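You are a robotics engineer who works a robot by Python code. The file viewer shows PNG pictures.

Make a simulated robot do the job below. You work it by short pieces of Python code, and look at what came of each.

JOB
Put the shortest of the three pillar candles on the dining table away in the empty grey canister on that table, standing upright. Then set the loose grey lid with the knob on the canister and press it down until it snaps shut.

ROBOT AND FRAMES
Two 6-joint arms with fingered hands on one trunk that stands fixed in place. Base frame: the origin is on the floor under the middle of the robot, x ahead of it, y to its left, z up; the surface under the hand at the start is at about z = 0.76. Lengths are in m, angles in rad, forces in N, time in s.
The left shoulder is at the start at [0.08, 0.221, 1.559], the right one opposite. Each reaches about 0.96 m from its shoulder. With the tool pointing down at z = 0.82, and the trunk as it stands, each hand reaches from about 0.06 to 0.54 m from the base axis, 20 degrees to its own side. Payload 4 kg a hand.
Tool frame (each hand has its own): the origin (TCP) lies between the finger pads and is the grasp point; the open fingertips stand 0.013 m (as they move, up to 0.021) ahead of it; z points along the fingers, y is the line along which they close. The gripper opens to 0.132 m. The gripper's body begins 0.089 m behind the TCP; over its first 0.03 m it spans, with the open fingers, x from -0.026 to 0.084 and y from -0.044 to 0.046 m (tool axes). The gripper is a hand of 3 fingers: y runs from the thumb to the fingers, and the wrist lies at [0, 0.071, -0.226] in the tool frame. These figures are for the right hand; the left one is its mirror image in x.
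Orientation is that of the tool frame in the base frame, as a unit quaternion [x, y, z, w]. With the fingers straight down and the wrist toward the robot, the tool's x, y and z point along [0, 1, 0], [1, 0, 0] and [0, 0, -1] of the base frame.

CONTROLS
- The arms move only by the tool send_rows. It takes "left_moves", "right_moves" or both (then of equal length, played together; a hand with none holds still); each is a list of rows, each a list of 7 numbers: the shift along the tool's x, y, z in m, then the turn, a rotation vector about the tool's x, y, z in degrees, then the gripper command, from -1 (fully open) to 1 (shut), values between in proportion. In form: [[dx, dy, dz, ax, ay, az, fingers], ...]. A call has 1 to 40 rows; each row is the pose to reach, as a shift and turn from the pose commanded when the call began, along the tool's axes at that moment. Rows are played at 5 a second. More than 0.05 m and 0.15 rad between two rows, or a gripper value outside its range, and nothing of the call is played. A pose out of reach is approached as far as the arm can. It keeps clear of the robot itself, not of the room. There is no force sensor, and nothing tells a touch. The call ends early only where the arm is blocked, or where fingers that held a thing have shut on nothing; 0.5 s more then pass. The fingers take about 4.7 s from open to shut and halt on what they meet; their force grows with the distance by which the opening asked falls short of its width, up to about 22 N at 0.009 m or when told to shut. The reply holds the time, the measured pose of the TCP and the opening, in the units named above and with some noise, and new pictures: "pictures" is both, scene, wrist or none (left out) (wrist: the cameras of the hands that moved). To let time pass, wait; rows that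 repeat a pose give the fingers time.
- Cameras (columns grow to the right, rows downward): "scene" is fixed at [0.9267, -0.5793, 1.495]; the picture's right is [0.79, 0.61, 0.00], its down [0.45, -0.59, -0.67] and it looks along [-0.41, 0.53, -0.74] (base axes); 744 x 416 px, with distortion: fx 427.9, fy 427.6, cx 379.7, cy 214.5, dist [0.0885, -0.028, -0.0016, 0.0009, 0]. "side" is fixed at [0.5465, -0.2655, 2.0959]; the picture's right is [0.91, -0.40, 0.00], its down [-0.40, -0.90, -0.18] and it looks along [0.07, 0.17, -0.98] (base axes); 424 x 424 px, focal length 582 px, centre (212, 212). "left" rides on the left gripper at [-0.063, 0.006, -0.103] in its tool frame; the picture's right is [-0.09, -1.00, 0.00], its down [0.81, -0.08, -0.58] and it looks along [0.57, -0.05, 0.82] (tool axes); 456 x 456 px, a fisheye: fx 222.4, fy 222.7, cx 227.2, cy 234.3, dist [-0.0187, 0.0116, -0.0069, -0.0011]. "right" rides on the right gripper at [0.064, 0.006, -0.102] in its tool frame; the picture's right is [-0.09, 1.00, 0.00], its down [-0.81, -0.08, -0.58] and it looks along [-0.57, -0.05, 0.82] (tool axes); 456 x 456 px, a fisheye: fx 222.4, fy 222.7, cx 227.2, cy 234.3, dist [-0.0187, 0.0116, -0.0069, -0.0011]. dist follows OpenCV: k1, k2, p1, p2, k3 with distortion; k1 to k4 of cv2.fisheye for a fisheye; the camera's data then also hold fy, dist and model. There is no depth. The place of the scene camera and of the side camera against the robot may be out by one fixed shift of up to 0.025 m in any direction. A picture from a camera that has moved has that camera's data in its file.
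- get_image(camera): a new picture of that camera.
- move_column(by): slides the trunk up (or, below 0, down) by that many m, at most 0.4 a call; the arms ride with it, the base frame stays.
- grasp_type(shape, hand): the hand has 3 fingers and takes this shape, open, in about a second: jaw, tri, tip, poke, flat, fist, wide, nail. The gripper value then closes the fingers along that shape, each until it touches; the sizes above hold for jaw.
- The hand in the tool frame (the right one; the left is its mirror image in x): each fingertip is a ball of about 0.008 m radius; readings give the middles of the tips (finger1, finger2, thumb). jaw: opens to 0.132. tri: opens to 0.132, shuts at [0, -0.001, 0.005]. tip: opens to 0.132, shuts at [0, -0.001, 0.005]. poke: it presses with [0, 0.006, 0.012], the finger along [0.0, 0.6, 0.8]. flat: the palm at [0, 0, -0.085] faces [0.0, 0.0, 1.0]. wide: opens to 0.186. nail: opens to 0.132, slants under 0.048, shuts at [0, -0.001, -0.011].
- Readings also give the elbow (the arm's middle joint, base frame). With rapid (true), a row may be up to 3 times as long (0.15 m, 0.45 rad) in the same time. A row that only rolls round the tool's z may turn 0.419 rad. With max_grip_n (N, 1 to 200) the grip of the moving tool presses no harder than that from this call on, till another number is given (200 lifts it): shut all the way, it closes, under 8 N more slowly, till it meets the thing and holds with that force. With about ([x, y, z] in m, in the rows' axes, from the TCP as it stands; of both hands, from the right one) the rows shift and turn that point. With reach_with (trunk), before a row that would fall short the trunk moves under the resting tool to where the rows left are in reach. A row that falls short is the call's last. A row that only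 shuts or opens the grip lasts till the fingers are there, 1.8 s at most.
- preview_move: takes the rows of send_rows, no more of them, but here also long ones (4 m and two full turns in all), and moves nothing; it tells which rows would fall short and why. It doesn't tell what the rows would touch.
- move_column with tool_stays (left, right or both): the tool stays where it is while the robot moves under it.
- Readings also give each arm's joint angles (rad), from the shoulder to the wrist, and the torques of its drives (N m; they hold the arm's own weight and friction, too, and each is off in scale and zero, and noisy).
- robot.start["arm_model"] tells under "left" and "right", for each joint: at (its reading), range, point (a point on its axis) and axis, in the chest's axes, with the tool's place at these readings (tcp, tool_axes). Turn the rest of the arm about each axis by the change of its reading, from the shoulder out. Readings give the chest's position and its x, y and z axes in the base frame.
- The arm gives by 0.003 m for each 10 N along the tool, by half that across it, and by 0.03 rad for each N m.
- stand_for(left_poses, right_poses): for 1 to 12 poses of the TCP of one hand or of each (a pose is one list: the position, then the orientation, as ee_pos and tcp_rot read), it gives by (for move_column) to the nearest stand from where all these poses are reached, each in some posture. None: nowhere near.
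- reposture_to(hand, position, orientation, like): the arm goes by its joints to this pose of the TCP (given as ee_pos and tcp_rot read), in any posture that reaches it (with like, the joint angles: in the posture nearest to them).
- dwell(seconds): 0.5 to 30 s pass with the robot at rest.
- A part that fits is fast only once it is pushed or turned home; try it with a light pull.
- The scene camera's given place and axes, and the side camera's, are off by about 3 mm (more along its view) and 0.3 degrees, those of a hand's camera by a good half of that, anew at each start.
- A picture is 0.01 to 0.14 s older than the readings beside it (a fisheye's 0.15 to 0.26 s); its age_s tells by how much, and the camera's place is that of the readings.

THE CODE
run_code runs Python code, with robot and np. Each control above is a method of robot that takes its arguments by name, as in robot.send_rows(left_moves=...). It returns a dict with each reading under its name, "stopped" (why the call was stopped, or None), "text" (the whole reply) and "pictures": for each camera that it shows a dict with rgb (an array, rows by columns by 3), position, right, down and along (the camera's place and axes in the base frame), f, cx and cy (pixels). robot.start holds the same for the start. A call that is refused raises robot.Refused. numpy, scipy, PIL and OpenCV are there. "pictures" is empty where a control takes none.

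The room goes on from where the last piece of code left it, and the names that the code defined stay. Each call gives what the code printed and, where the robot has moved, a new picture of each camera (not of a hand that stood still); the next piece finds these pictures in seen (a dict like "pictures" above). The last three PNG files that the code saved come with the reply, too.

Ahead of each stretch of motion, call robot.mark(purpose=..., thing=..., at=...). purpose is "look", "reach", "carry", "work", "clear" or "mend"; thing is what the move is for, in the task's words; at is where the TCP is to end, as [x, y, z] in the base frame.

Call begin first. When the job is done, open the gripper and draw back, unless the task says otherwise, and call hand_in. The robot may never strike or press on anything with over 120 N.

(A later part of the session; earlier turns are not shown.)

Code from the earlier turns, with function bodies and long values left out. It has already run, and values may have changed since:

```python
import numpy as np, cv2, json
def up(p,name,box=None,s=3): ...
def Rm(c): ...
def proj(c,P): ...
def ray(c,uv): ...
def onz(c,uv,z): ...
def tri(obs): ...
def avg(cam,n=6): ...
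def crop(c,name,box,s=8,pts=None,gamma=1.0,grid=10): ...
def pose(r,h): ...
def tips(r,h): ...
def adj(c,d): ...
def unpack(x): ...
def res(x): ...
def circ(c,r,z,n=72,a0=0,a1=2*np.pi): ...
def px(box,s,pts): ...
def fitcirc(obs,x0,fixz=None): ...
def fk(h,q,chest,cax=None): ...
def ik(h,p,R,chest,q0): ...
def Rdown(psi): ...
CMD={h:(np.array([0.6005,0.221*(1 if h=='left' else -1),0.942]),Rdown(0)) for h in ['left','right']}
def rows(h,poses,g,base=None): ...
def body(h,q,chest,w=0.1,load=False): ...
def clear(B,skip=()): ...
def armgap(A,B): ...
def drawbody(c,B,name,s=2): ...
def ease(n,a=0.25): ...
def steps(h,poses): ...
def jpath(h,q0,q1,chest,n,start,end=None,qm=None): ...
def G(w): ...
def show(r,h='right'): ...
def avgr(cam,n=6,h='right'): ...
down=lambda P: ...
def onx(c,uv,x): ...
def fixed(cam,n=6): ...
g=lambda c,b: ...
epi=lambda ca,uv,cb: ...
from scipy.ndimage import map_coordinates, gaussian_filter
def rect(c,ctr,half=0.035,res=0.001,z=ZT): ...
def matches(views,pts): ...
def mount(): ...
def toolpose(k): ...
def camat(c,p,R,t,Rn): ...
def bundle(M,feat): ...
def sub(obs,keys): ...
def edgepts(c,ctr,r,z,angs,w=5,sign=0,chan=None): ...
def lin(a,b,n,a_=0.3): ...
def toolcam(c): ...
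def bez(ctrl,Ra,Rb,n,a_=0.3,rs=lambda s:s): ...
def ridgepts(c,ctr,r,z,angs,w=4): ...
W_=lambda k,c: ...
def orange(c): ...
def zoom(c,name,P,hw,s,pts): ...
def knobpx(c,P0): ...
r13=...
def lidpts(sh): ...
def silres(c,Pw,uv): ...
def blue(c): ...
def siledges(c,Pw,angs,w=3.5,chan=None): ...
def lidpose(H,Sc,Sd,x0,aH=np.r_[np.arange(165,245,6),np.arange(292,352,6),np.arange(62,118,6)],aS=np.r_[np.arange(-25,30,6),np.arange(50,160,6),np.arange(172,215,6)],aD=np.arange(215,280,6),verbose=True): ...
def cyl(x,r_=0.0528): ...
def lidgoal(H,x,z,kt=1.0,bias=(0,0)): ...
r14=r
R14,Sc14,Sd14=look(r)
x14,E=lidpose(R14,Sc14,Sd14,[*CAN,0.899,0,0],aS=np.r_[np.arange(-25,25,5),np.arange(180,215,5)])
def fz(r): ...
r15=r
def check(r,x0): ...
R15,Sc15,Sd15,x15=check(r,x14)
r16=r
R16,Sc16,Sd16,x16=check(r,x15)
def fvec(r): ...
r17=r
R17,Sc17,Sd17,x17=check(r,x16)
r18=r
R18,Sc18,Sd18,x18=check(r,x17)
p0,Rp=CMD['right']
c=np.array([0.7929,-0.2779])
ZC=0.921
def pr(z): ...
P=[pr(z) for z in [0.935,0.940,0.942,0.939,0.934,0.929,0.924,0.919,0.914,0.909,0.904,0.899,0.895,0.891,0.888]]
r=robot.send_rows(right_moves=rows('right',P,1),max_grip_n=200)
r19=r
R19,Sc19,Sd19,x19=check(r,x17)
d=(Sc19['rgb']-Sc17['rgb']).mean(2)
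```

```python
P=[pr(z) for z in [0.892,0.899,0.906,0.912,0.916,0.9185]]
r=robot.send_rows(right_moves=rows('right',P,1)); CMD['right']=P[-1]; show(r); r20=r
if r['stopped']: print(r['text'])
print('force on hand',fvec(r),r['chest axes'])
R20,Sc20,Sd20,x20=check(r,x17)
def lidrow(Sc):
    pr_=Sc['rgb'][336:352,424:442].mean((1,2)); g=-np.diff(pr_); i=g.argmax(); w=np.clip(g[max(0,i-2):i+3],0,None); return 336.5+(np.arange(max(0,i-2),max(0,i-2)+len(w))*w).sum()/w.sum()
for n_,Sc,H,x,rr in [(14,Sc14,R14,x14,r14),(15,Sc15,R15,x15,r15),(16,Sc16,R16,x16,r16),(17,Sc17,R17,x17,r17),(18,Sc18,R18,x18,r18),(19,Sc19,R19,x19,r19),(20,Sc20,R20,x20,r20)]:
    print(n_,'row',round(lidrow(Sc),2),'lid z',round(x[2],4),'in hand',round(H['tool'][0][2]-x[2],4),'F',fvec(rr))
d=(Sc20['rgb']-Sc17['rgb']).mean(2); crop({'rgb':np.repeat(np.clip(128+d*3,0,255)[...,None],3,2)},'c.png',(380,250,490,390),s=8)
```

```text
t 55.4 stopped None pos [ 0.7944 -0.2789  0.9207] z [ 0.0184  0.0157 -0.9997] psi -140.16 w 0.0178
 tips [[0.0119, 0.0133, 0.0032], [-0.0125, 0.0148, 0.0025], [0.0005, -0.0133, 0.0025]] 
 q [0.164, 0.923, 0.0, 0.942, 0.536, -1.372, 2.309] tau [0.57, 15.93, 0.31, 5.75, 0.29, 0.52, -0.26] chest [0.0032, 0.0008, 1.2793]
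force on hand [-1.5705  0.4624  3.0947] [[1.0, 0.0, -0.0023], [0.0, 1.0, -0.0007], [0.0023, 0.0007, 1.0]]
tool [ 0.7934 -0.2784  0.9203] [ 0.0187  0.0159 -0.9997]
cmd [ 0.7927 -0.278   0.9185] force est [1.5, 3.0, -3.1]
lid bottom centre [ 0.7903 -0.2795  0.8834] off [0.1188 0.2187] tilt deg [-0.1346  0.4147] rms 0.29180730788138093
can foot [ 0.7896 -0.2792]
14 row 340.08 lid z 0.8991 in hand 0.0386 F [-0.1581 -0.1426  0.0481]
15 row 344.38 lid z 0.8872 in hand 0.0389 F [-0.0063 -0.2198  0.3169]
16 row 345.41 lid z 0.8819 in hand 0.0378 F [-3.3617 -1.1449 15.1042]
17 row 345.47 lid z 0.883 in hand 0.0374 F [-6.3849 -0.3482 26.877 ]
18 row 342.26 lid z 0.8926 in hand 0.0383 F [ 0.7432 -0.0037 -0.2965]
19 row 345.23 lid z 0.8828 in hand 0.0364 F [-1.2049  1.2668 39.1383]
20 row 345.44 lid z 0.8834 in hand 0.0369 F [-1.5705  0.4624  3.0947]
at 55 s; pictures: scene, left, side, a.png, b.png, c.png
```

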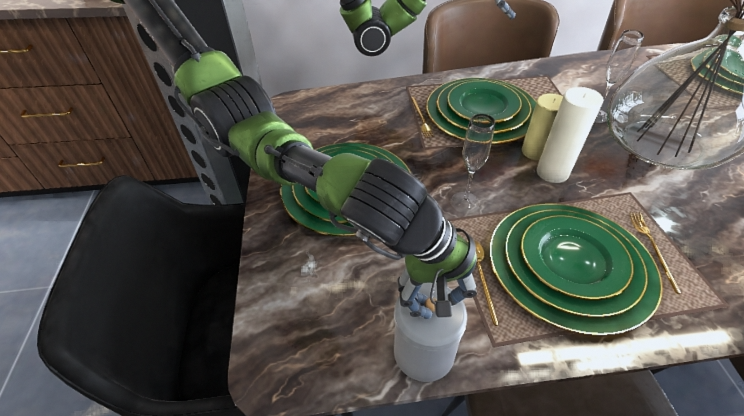

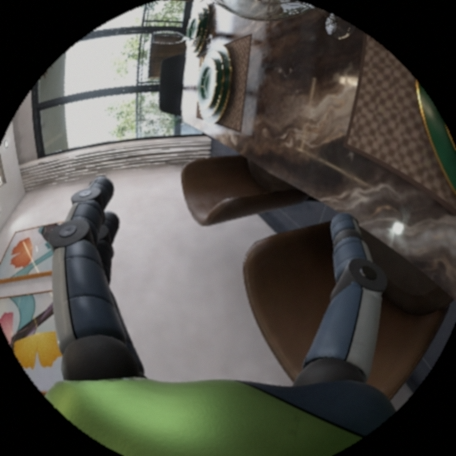

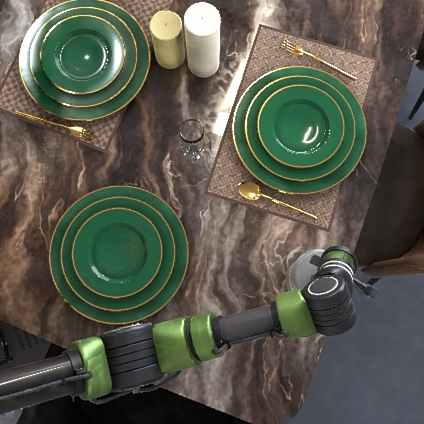

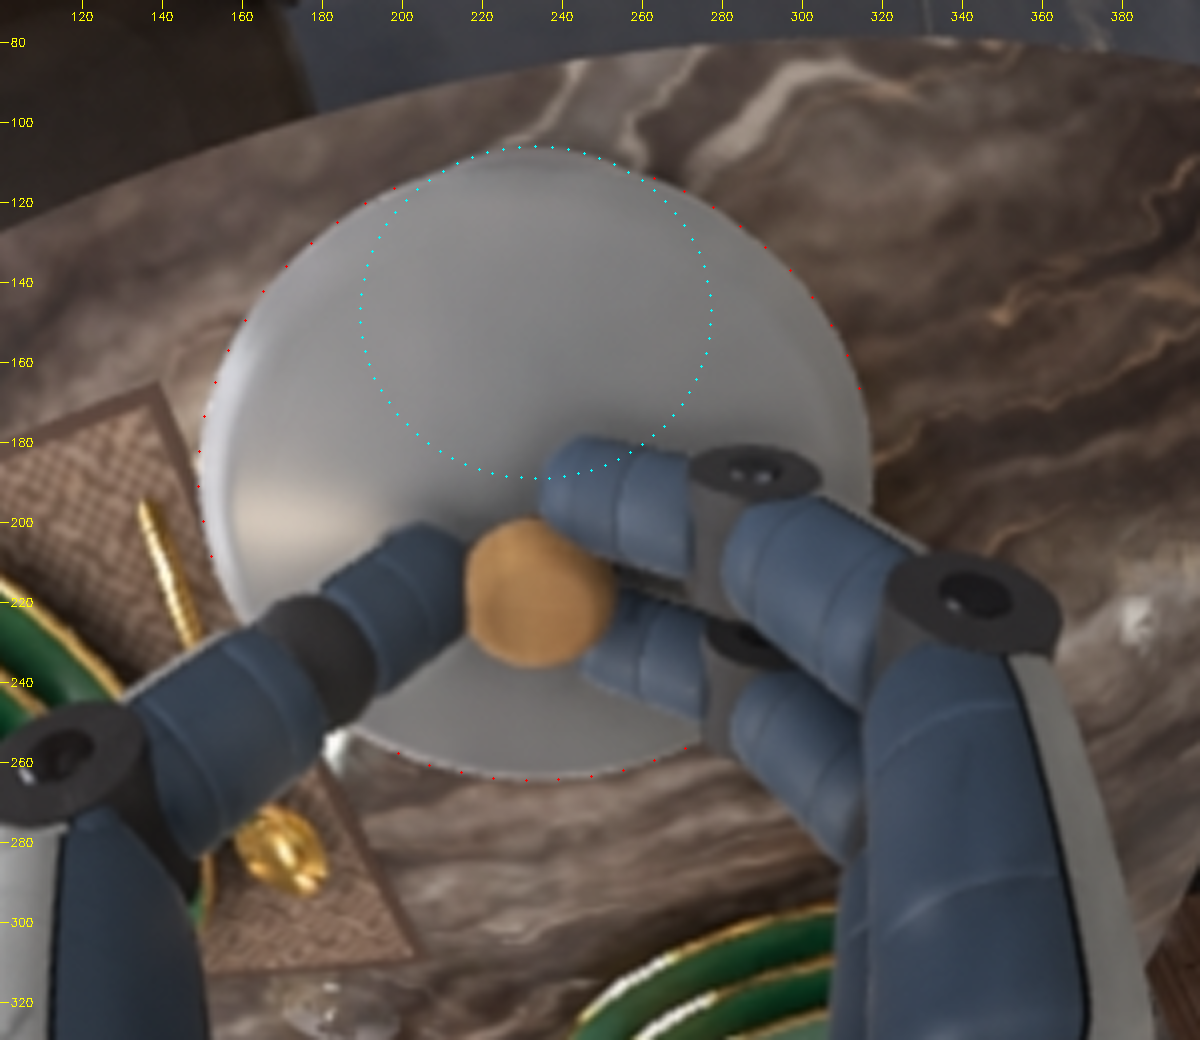

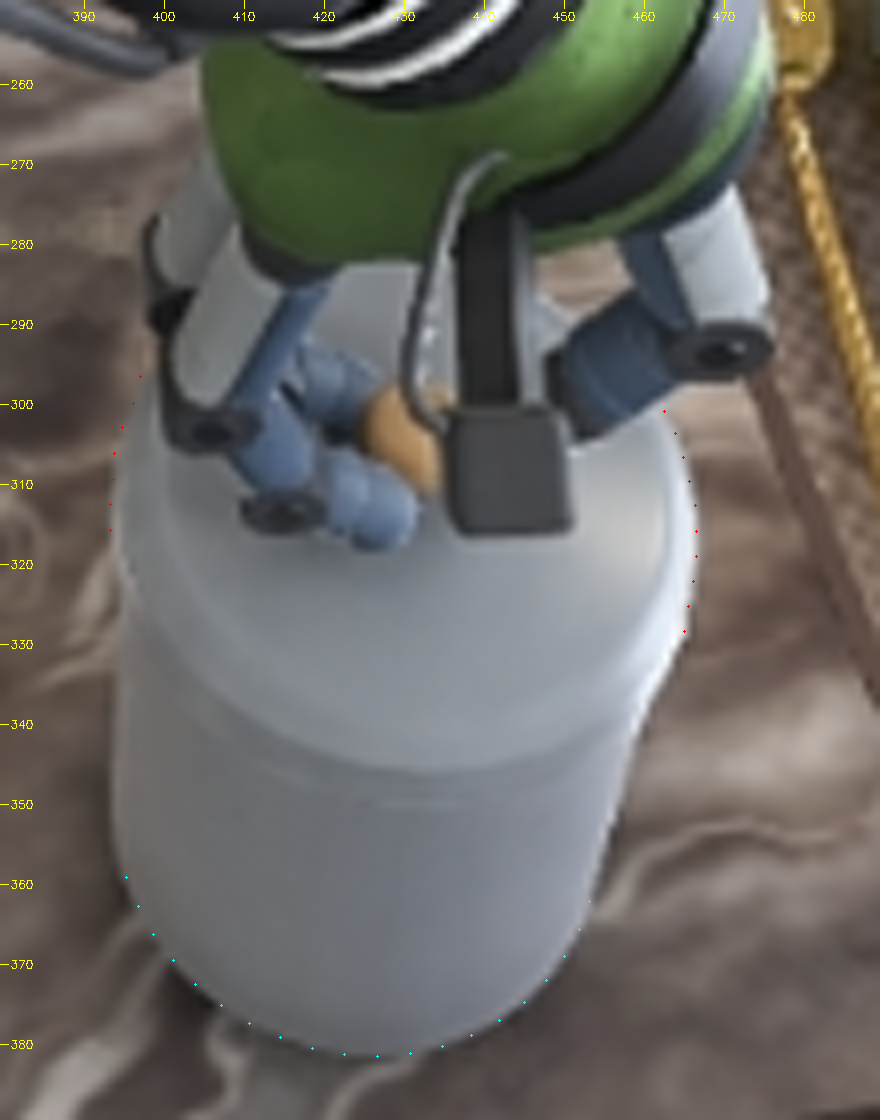

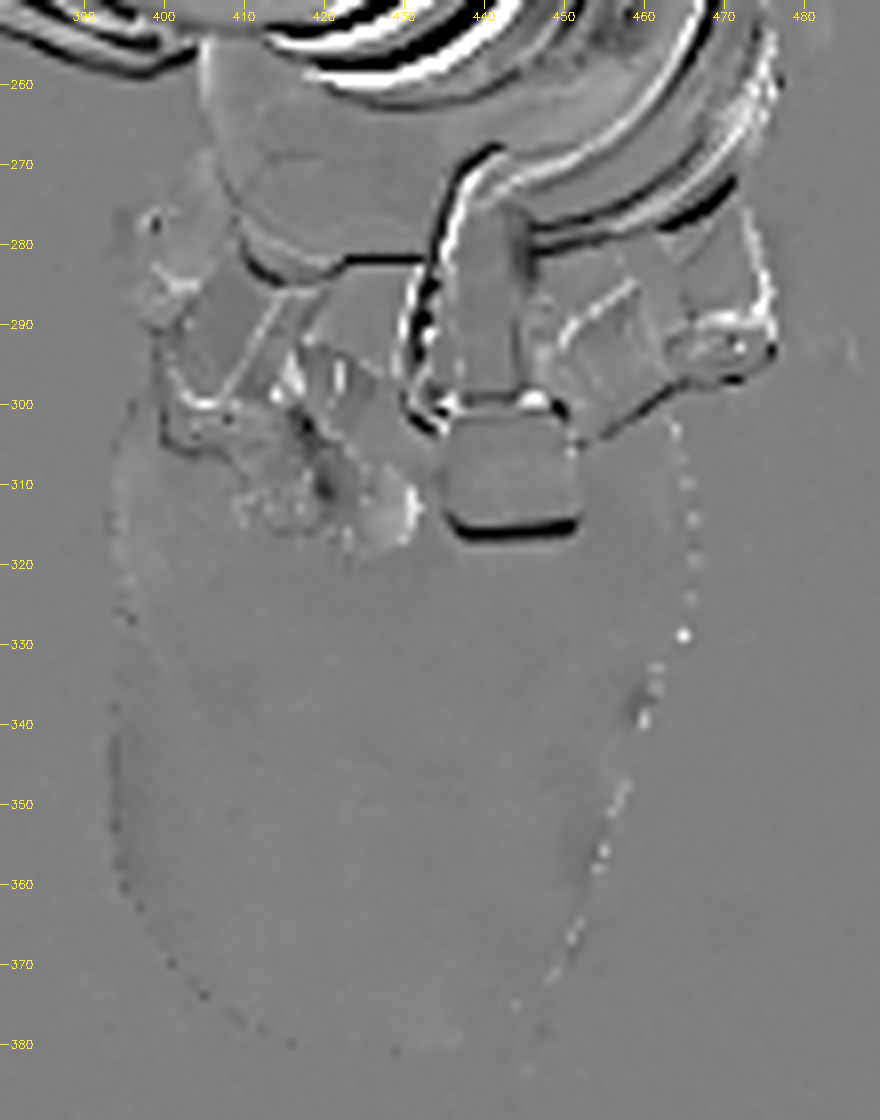

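```python
P=[(np.array([0.7924,-0.278,z]),Rp) for z in [0.9205,0.922,0.9233]]
r=robot.send_rows(right_moves=rows('right',P,1)); CMD['right']=P[-1]; show(r); r21=r
print('force on hand',fvec(r),r['chest axes'])
R21,Sc21,Sd21,x21=check(r,x17); print('row',lidrow(Sc21))
d=(Sc21['rgb']-Sc20['rgb']).mean(2); crop({'rgb':np.repeat(np.clip(128+d*3,0,255)[...,None],3,2)},'c.png',(380,250,490,390),s=8)
```

```text
t 56.4 stopped None pos [ 0.7934 -0.2803  0.9232] z [ 0.021   0.0166 -0.9996] psi -140.16 w 0.017
 tips [[0.0123, 0.0131, 0.0048], [-0.0123, 0.0146, 0.0036], [0.0005, -0.0133, 0.0025]] 
 q [0.164, 0.922, 0.0, 0.956, 0.536, -1.379, 2.314] tau [0.46, 17.79, 0.59, 7.03, 0.44, 0.29, -0.04] chest [0.0036, 0.0022, 1.2783]
force on hand [ 0.4765  0.2988 -0.7416] [[1.0, 0.0, -0.003], [0.0, 1.0, -0.0005], [0.003, 0.0005, 1.0]]
tool [ 0.7933 -0.2797  0.9237] [ 0.0211  0.0154 -0.9997]
cmd [ 0.7924 -0.278   0.9233] force est [-1.1, -0.3, 1.3]
lid bottom centre [ 0.7905 -0.2808  0.8863] off [ 0.2575 -1.123 ] tilt deg [-0.1819  0.0211] rms 0.22888403829078321
can foot [ 0.7896 -0.2792]
row 344.7293248653873
at 56 s; pictures: scene, right, side, a.png, b.png, c.png
```

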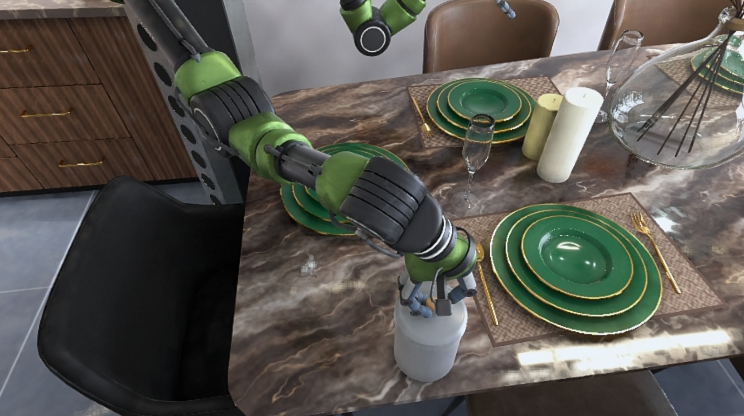

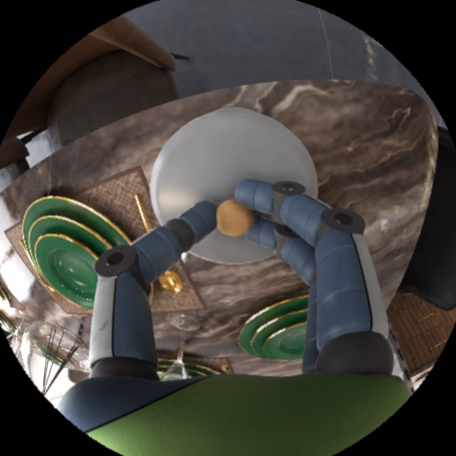

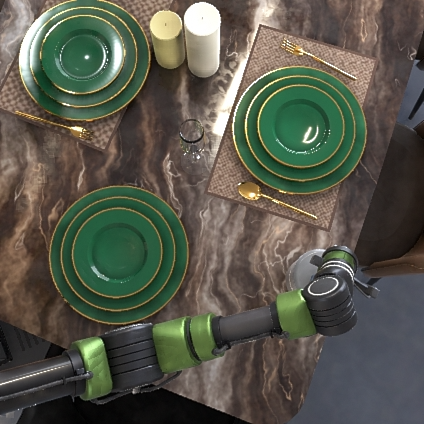

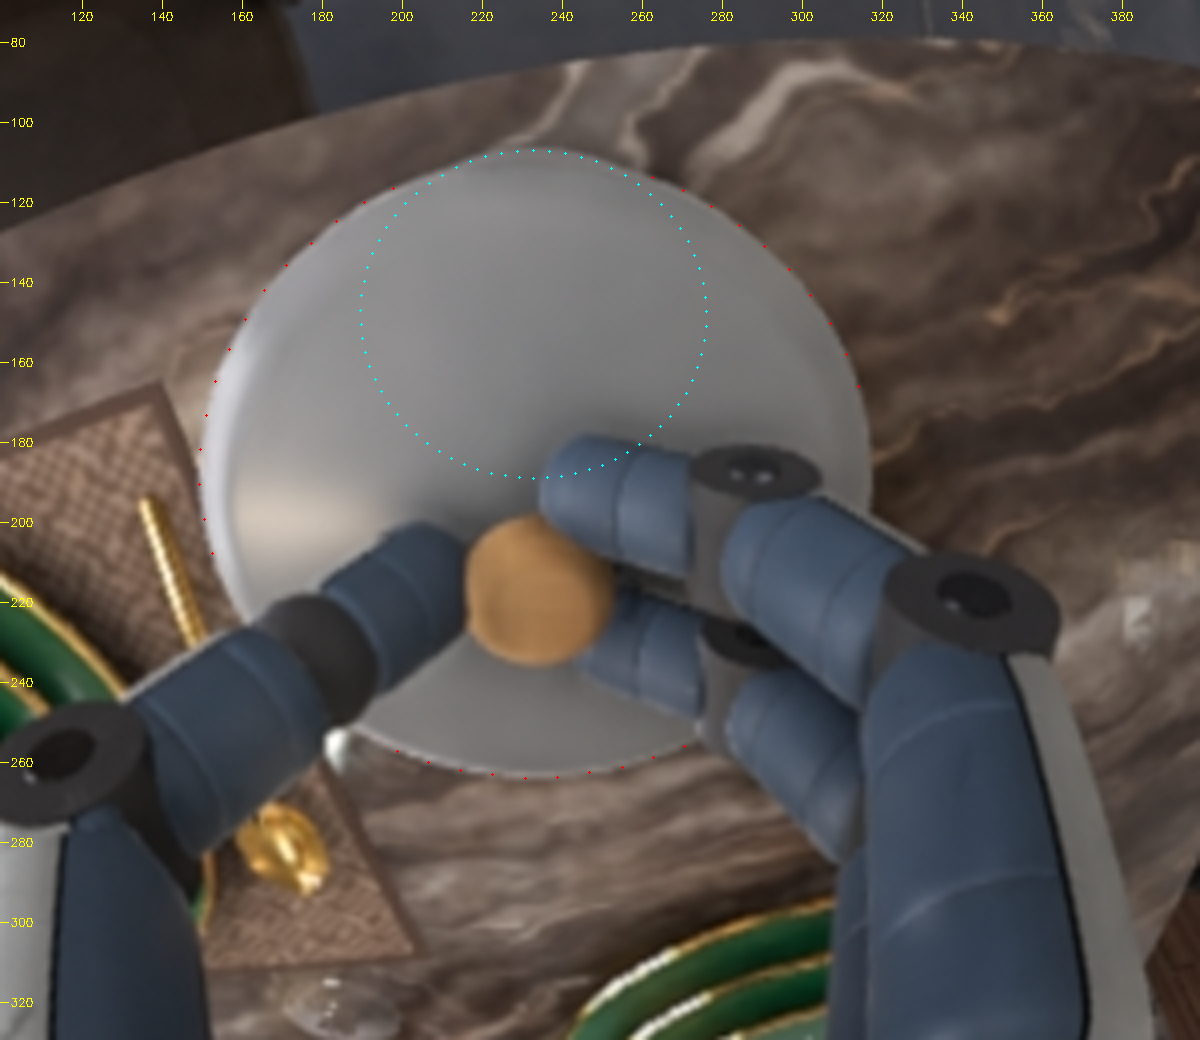

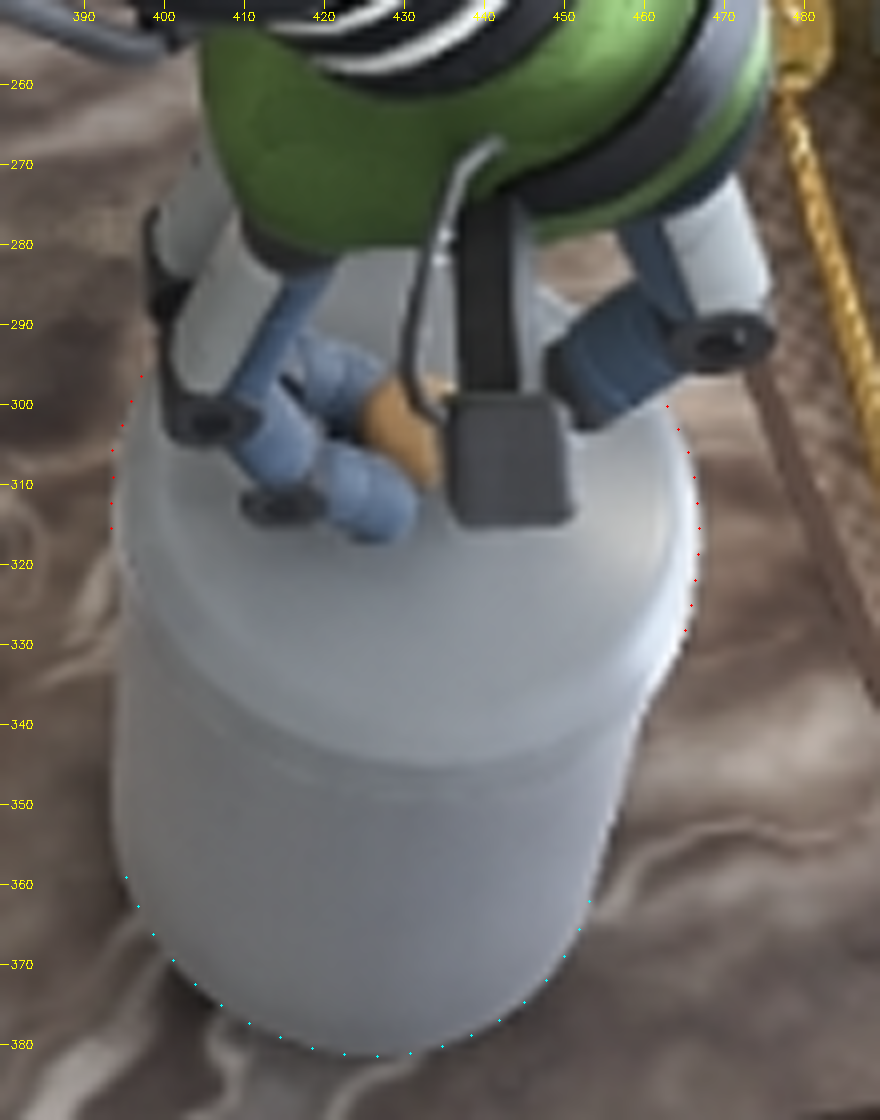

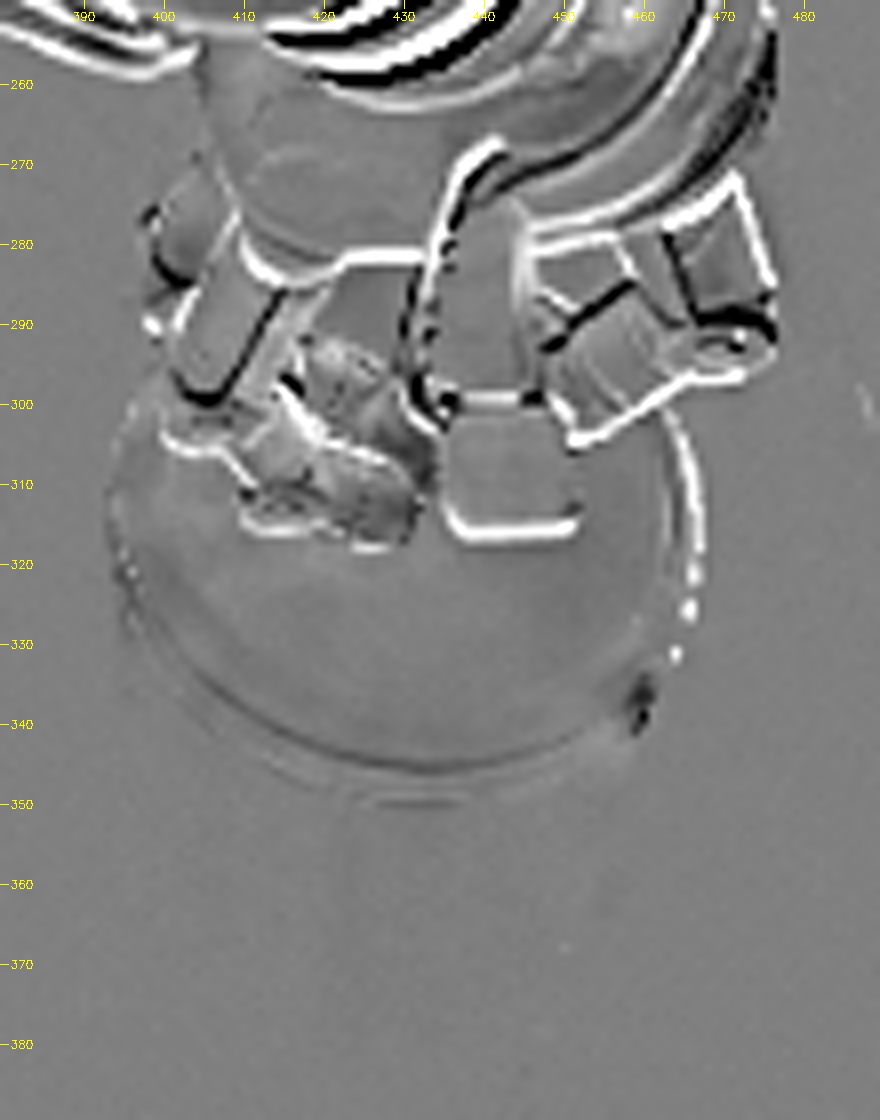

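```python
c=np.array([0.7925,-0.2773])
robot.mark(purpose='mend',thing='grey lid on the canister',at=[0.793,-0.278,0.92])
P=[pr(z) for z in [0.927,0.934,0.945,0.958,0.970,0.978,0.980,0.976,0.967,0.956,0.946,0.939,0.934,0.930,0.927]]
r=robot.send_rows(right_moves=rows('right',P,1)); CMD['right']=P[-1]; show(r); r22=r
print('force on hand',fvec(r),r['chest axes'])
R22,Sc22,Sd22,x22=check(r,x17); print('row',lidrow(Sc22))
```

```text
t 59.8 stopped None pos [ 0.7926 -0.2774  0.9281] z [ 0.0202  0.0149 -0.9997] psi -140.05 w 0.0168
 tips [[0.0123, 0.0131, 0.0048], [-0.0123, 0.0146, 0.0036], [0.0005, -0.0133, 0.0025]] 
 q [0.162, 0.925, 0.0, 0.963, 0.534, -1.388, 2.321] tau [0.39, 17.86, 0.26, 6.31, 0.85, 0.41, -0.09] chest [0.0037, 0.002, 1.2784]
force on hand [-0.3971 -0.6966  0.0732] [[1.0, -0.0001, -0.0031], [0.0001, 1.0, -0.0004], [0.0031, 0.0004, 1.0]]
tool [ 0.7925 -0.2774  0.9286] [ 0.0204  0.0143 -0.9997]
cmd [ 0.7925 -0.2773  0.927 ] force est [-1.2, 1.5, -0.9]
lid bottom centre [ 0.7897 -0.279   0.8912] off [-0.5397  0.717 ] tilt deg [-0.9156 -0.0606] rms 0.22955027512890658
can foot [ 0.7896 -0.2792]
row 342.6202021581751
at 60 s; pictures: scene, right, side, a.png, b.png
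```

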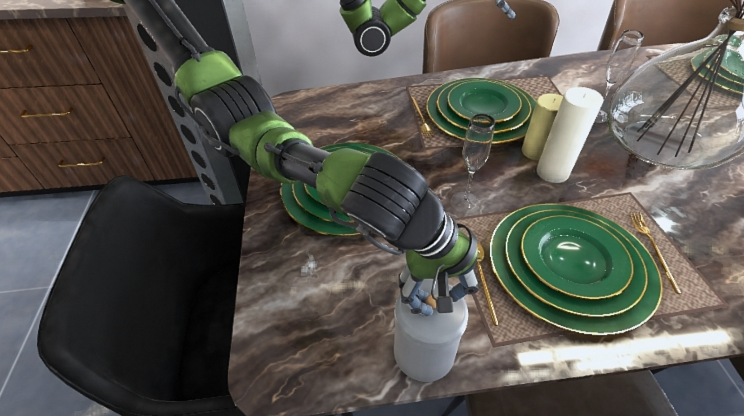

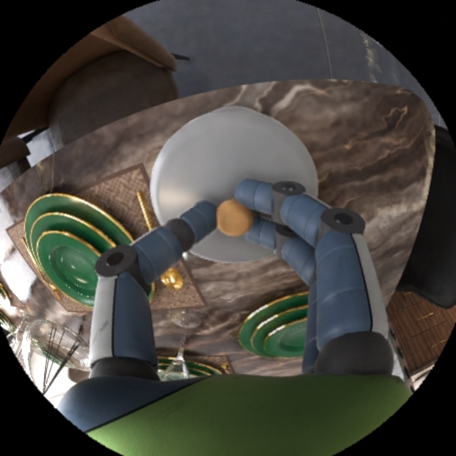

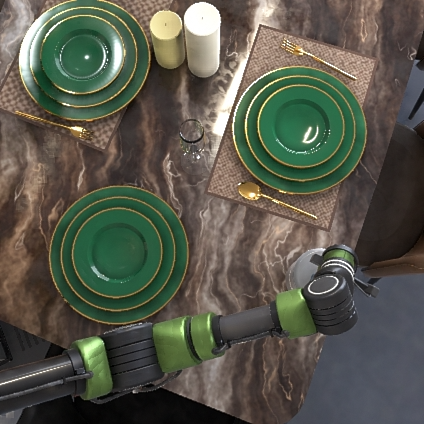

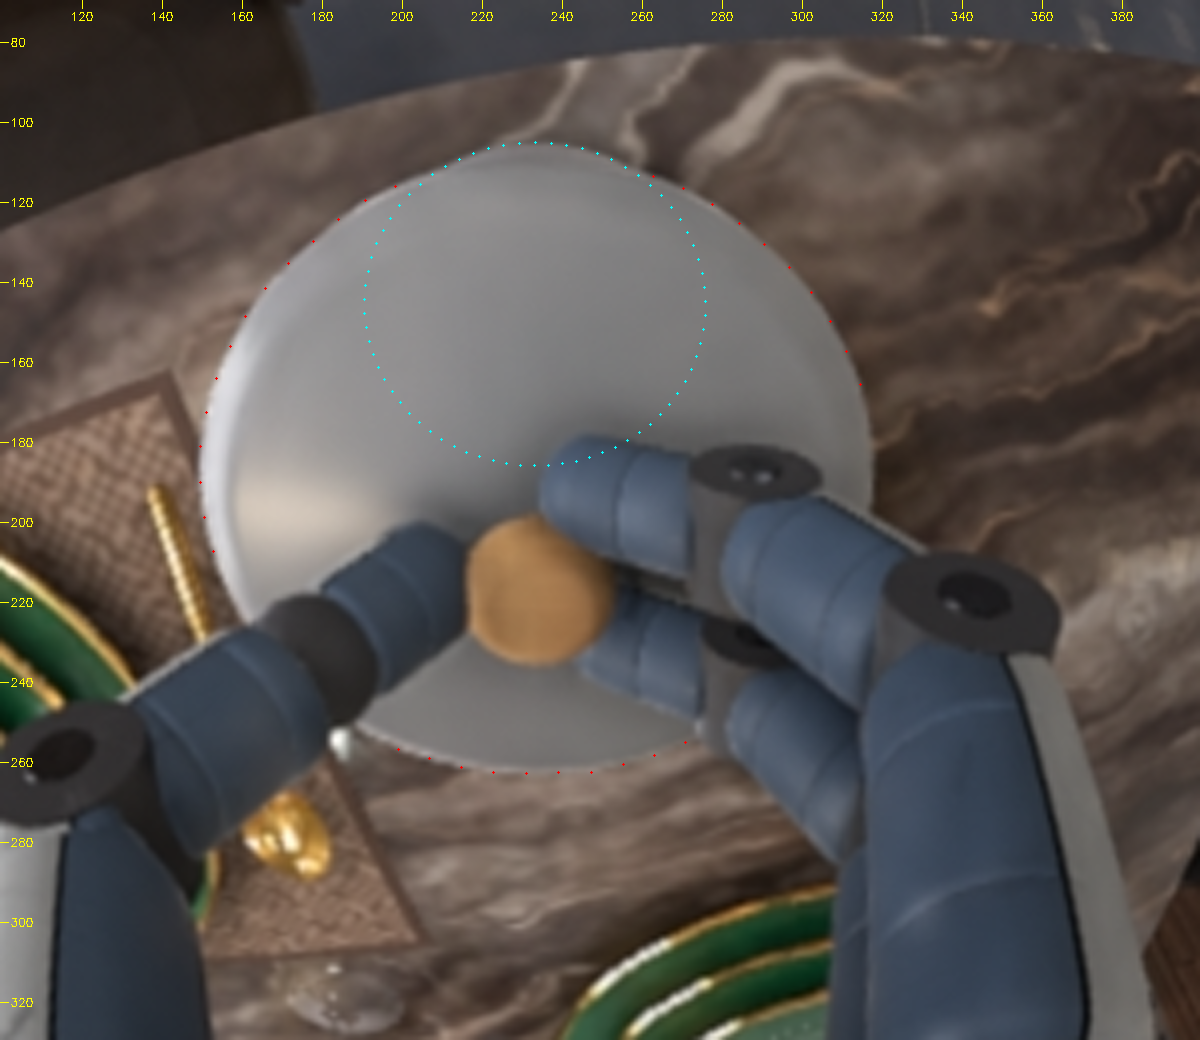

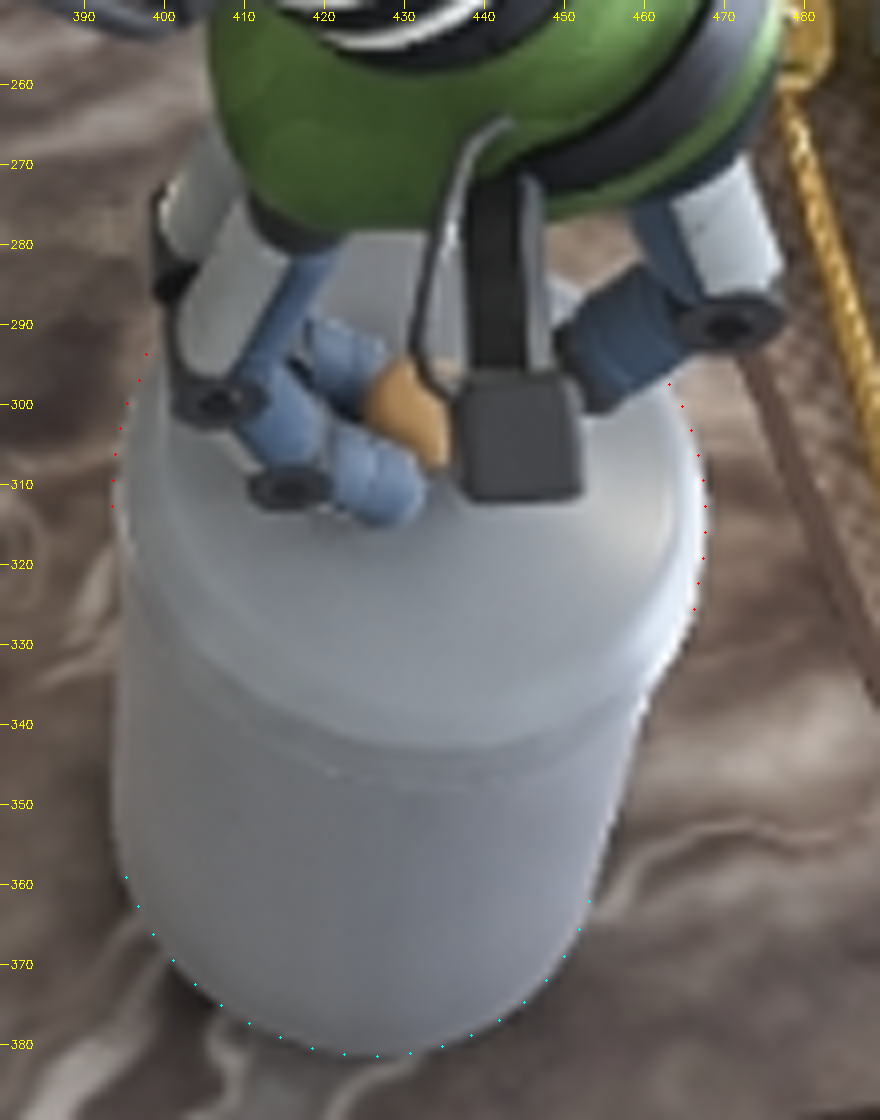

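```python
def prof(c,u,n_,w=3,span=2):
    t=np.array([-n_[1],n_[0]]); s=np.arange(-w,w+0.01,0.1); im=c['rgb'].mean(2)
    return np.mean([map_coordinates(im,[u[1]+s*n_[1]+k*t[1],u[0]+s*n_[0]+k*t[0]],order=3) for k in np.arange(-span,span+0.1,0.5)],0)
def fine(Sc,Sd):
    out=[]
    for c_,ref,box,ax in [(Sc,Sc17,(462,308,471,324),1),(Sc,Sc17,(389,306,397,318),1),(Sc,Sc17,(422,341,444,349),0),(Sd,Sd17,(312,243,321,254),0),(Sd,Sd17,(289,268,297,280),1),(Sc,Sc17,(415,376,435,386),0)]:
        x0,y0,x1,y1=box; A=gaussian_filter(ref['rgb'].mean(2),0.7); B=gaussian_filter(c_['rgb'].mean(2),0.7); Y,X=np.mgrid[y0:y1,x0:x1]; a=A[Y,X].ravel(); best=[]
        ds=np.arange(-4,4,0.02)
        from scipy.ndimage import spline_filter
        Bs=spline_filter(B)
        for d in ds:
            b=map_coordinates(Bs,[Y+d*(ax==0),X+d*(ax==1)],order=3,prefilter=False).ravel(); best.append(np.corrcoef(a,b)[0,1])
        out.append(round(float(ds[np.argmax(best)]),2))
    return dict(zip(['sceneR','sceneL','sceneFront','sideTop','sideLeft','canFoot'],out))
robot.mark(purpose='work',thing='grey lid on the canister',at=[0.793,-0.278,0.918])
P=[pr(z) for z in [0.924,0.921,0.919]]
r=robot.send_rows(right_moves=rows('right',P,1)); CMD['right']=P[-1]; show(r); r23=r
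print('force on hand',fvec(r))
R23,Sc23,Sd23,x23=check(r,x17)
for n_ in range(15,24): print(n_,fine(globals()[f'Sc{n_}'],globals()[f'Sd{n_}']),fvec(globals()[f'r{n_}']).round(1))
crop(Sd23,'c.png',(275,235,345,305),s=12)
```

```text
t 60.6 stopped None pos [ 0.7924 -0.2783  0.9215] z [ 0.022   0.014  -0.9997] psi -140.2 w 0.0168
 tips [[0.0123, 0.0131, 0.0048], [-0.0123, 0.0146, 0.0036], [0.0005, -0.0133, 0.0025]] 
 q [0.162, 0.918, 0.0, 0.958, 0.536, -1.377, 2.314] tau [0.41, 16.1, 0.21, 6.07, 0.64, 0.28, -0.11] chest [0.0037, 0.002, 1.2784]
force on hand [-0.1619 -0.3981  1.5873]
tool [ 0.7929 -0.278   0.9218] [ 0.0226  0.0148 -0.9996]
cmd [ 0.7923 -0.2774  0.919 ] force est [1.3, 2.2, 1.5]
lid bottom centre [ 0.7902 -0.2795  0.8843] off [0.0026 0.2314] tilt deg [-0.7843 -0.2263] rms 0.17609703016432318
can foot [ 0.7896 -0.2792]
15 {'sceneR': 0.56, 'sceneL': 0.12, 'sceneFront': -1.12, 'sideTop': -0.22, 'sideLeft': 0.2, 'canFoot': 0.02} [-0.  -0.2  0.3]
16 {'sceneR': -0.1, 'sceneL': -0.18, 'sceneFront': -0.04, 'sideTop': 0.08, 'sideLeft': 0.0, 'canFoot': 0.02} [-3.4 -1.1 15.1]
17 {'sceneR': 0.0, 'sceneL': 0.0, 'sceneFront': 0.0, 'sideTop': 0.0, 'sideLeft': 0.0, 'canFoot': 0.0} [-6.4 -0.3 26.9]
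18 {'sceneR': 0.58, 'sceneL': -0.18, 'sceneFront': -3.3, 'sideTop': -0.26, 'sideLeft': 0.36, 'canFoot': 0.0} [ 0.7 -0.  -0.3]
19 {'sceneR': 0.02, 'sceneL': 0.04, 'sceneFront': -0.26, 'sideTop': -0.02, 'sideLeft': -0.04, 'canFoot': 0.0} [-1.2  1.3 39.1]
20 {'sceneR': 0.02, 'sceneL': 0.04, 'sceneFront': -0.04, 'sideTop': 0.02, 'sideLeft': -0.02, 'canFoot': 0.0} [-1.6  0.5  3.1]
21 {'sceneR': 0.44, 'sceneL': 0.12, 'sceneFront': -0.76, 'sideTop': -0.04, 'sideLeft': 0.3, 'canFoot': 0.0} [ 0.5  0.3 -0.7]
22 {'sceneR': 1.24, 'sceneL': 0.4, 'sceneFront': -2.92, 'sideTop': -0.72, 'sideLeft': 0.2, 'canFoot': 0.0} [-0.4 -0.7  0.1]
23 {'sceneR': 0.46, 'sceneL': 0.3, 'sceneFront': -0.7, 'sideTop': -0.3, 'sideLeft': 0.12, 'canFoot': 0.0} [-0.2 -0.4  1.6]
at 61 s; pictures: scene, right, side, a.png, b.png, c.png
```

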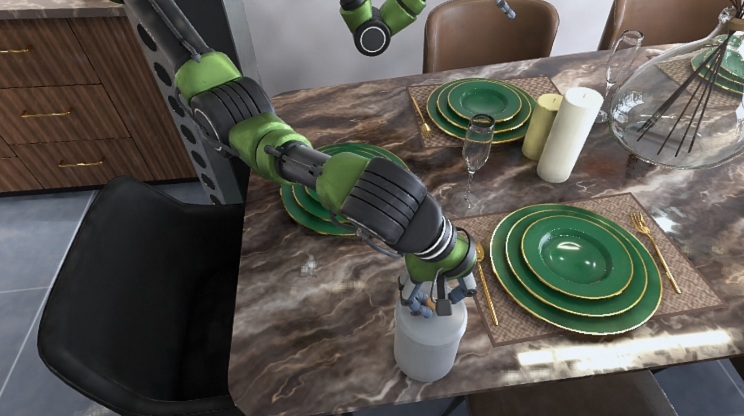

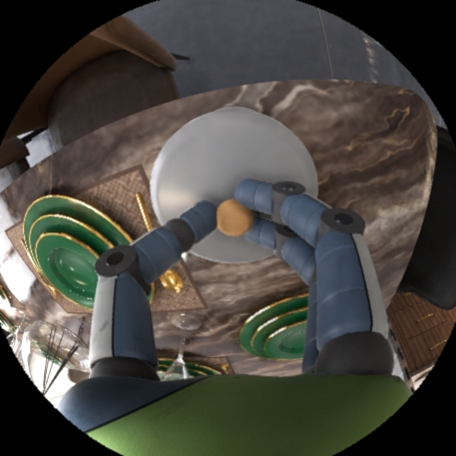

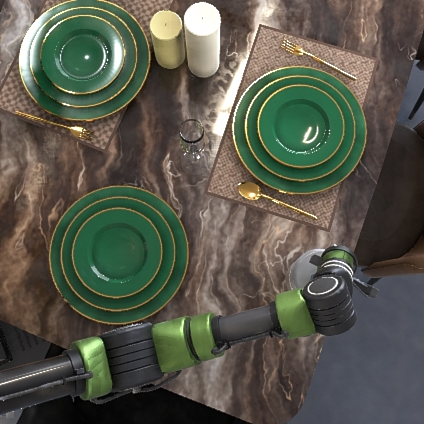

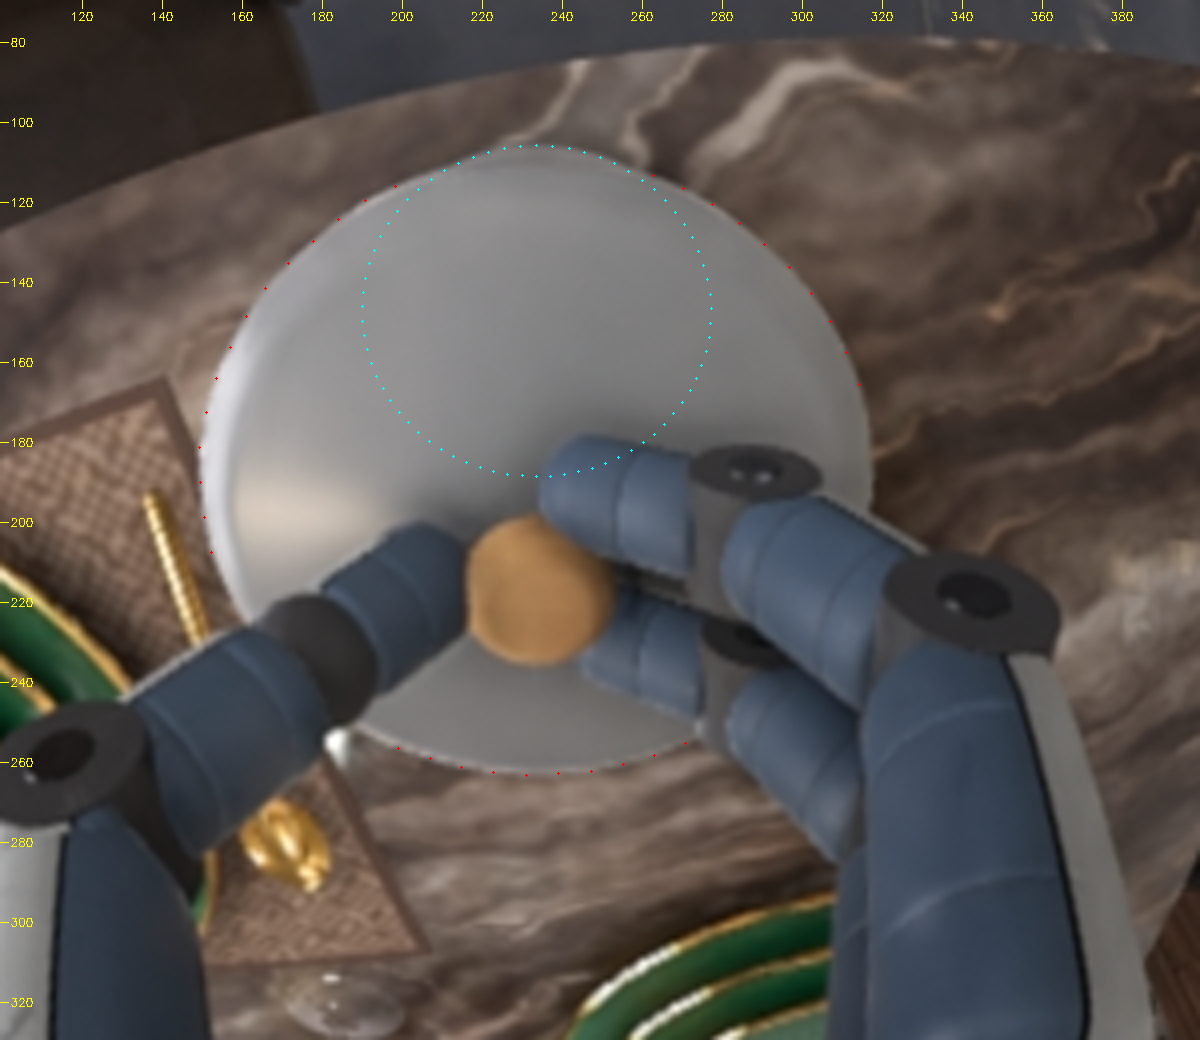

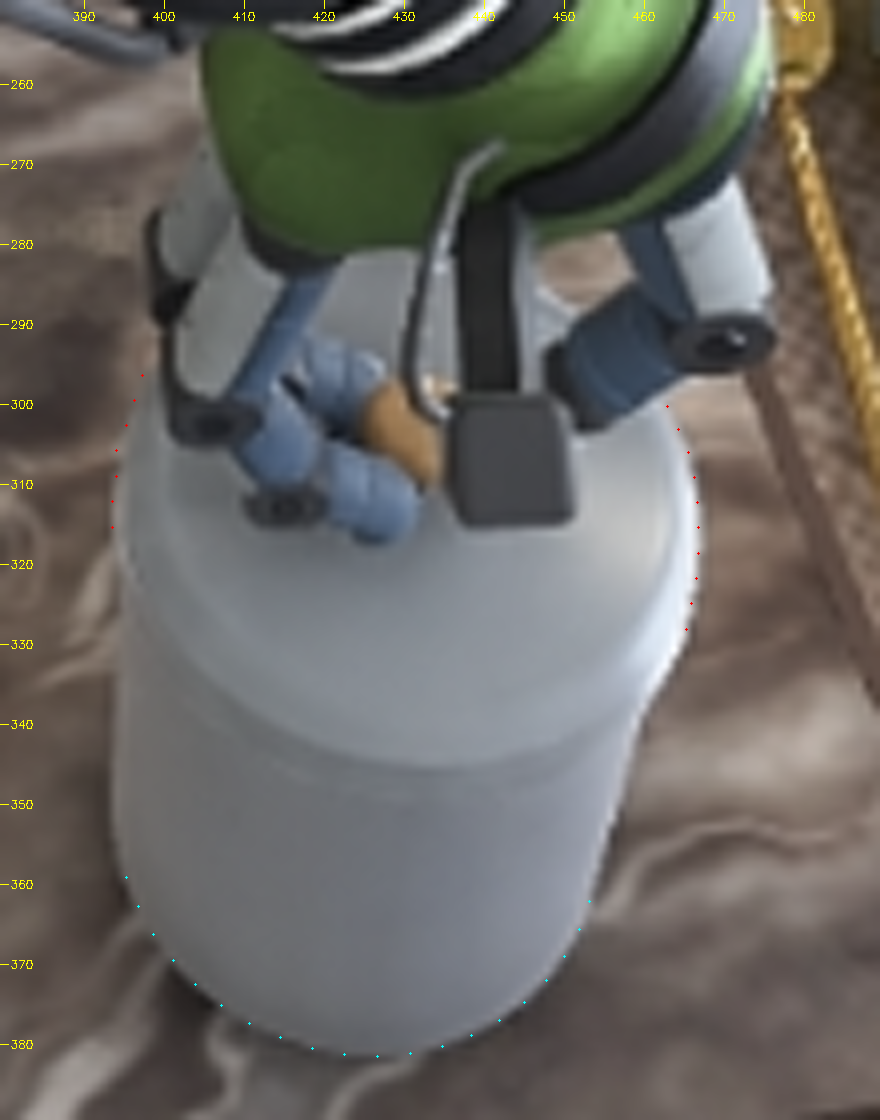

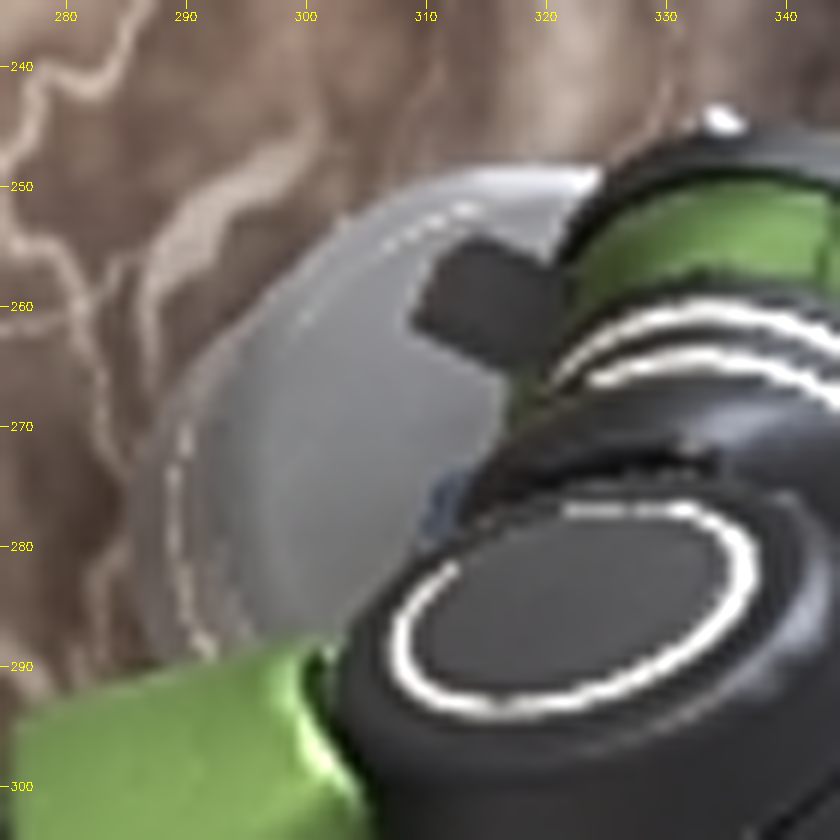

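```python
P=[pr(z) for z in [0.9172,0.9158]]
r=robot.send_rows(right_moves=rows('right',P,1)); CMD['right']=P[-1]; r24=r
R24,Sc24,Sd24,x24=check(r,x17); print(24,fine(Sc24,Sd24),fvec(r).round(1))
P=[pr(z) for z in [0.913,0.910,0.907,0.904,0.902]]
r=robot.send_rows(right_moves=rows('right',P,1)); CMD['right']=P[-1]; r25=r; show(r)
R25,Sc25,Sd25,x25=check(r,x17); print(25,fine(Sc25,Sd25),fvec(r).round(1))
d=(Sc25['rgb']-Sc24['rgb']).mean(2); crop({'rgb':np.repeat(np.clip(128+d*3,0,255)[...,None],3,2)},'c.png',(380,250,490,390),s=8)
```

```text
tool [ 0.7928 -0.2793  0.9205] [ 0.0217  0.0144 -0.9997]
cmd [ 0.792  -0.2775  0.9158] force est [3.8, 6.6, 5.9]
lid bottom centre [ 0.7901 -0.2805  0.8831] off [-0.1234 -0.7957] tilt deg [-0.2759 -0.0824] rms 0.23099173314817492
can foot [ 0.7896 -0.2791]
24 {'sceneR': 0.06, 'sceneL': 0.08, 'sceneFront': -0.26, 'sideTop': -0.02, 'sideLeft': -0.04, 'canFoot': -0.02} [-0.1 -1.6  5.3]
t 62.4 stopped None pos [ 0.7923 -0.2786  0.9199] z [ 0.0301  0.0124 -0.9995] psi -140.15 w 0.0176
 tips [[0.0128, 0.012, 0.0029], [-0.0116, 0.0152, 0.003], [0.0005, -0.0133, 0.0025]] 
 q [0.164, 0.922, 0.0, 0.934, 0.538, -1.354, 2.3] tau [-0.67, 3.85, 0.23, -3.67, -0.6, -0.76, 0.07] chest [-0.0002, 0.0018, 1.2784]
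tool [ 0.792  -0.2786  0.92  ] [ 0.0311  0.0128 -0.9994]
cmd [ 0.7906 -0.2781  0.902 ] force est [18.4, 27.0, 20.9]
lid bottom centre [ 0.7895 -0.2797  0.8831] off [-0.6506  0.0129] tilt deg [-0.2856 -0.0595] rms 0.18523755098846326
can foot [ 0.7896 -0.2791]
25 {'sceneR': 0.1, 'sceneL': 0.08, 'sceneFront': -0.34, 'sideTop': -0.04, 'sideLeft': -0.08, 'canFoot': -0.02} [-0.9 -1.1 23.7]
at 62 s; pictures: scene, side, a.png, b.png, c.png
```

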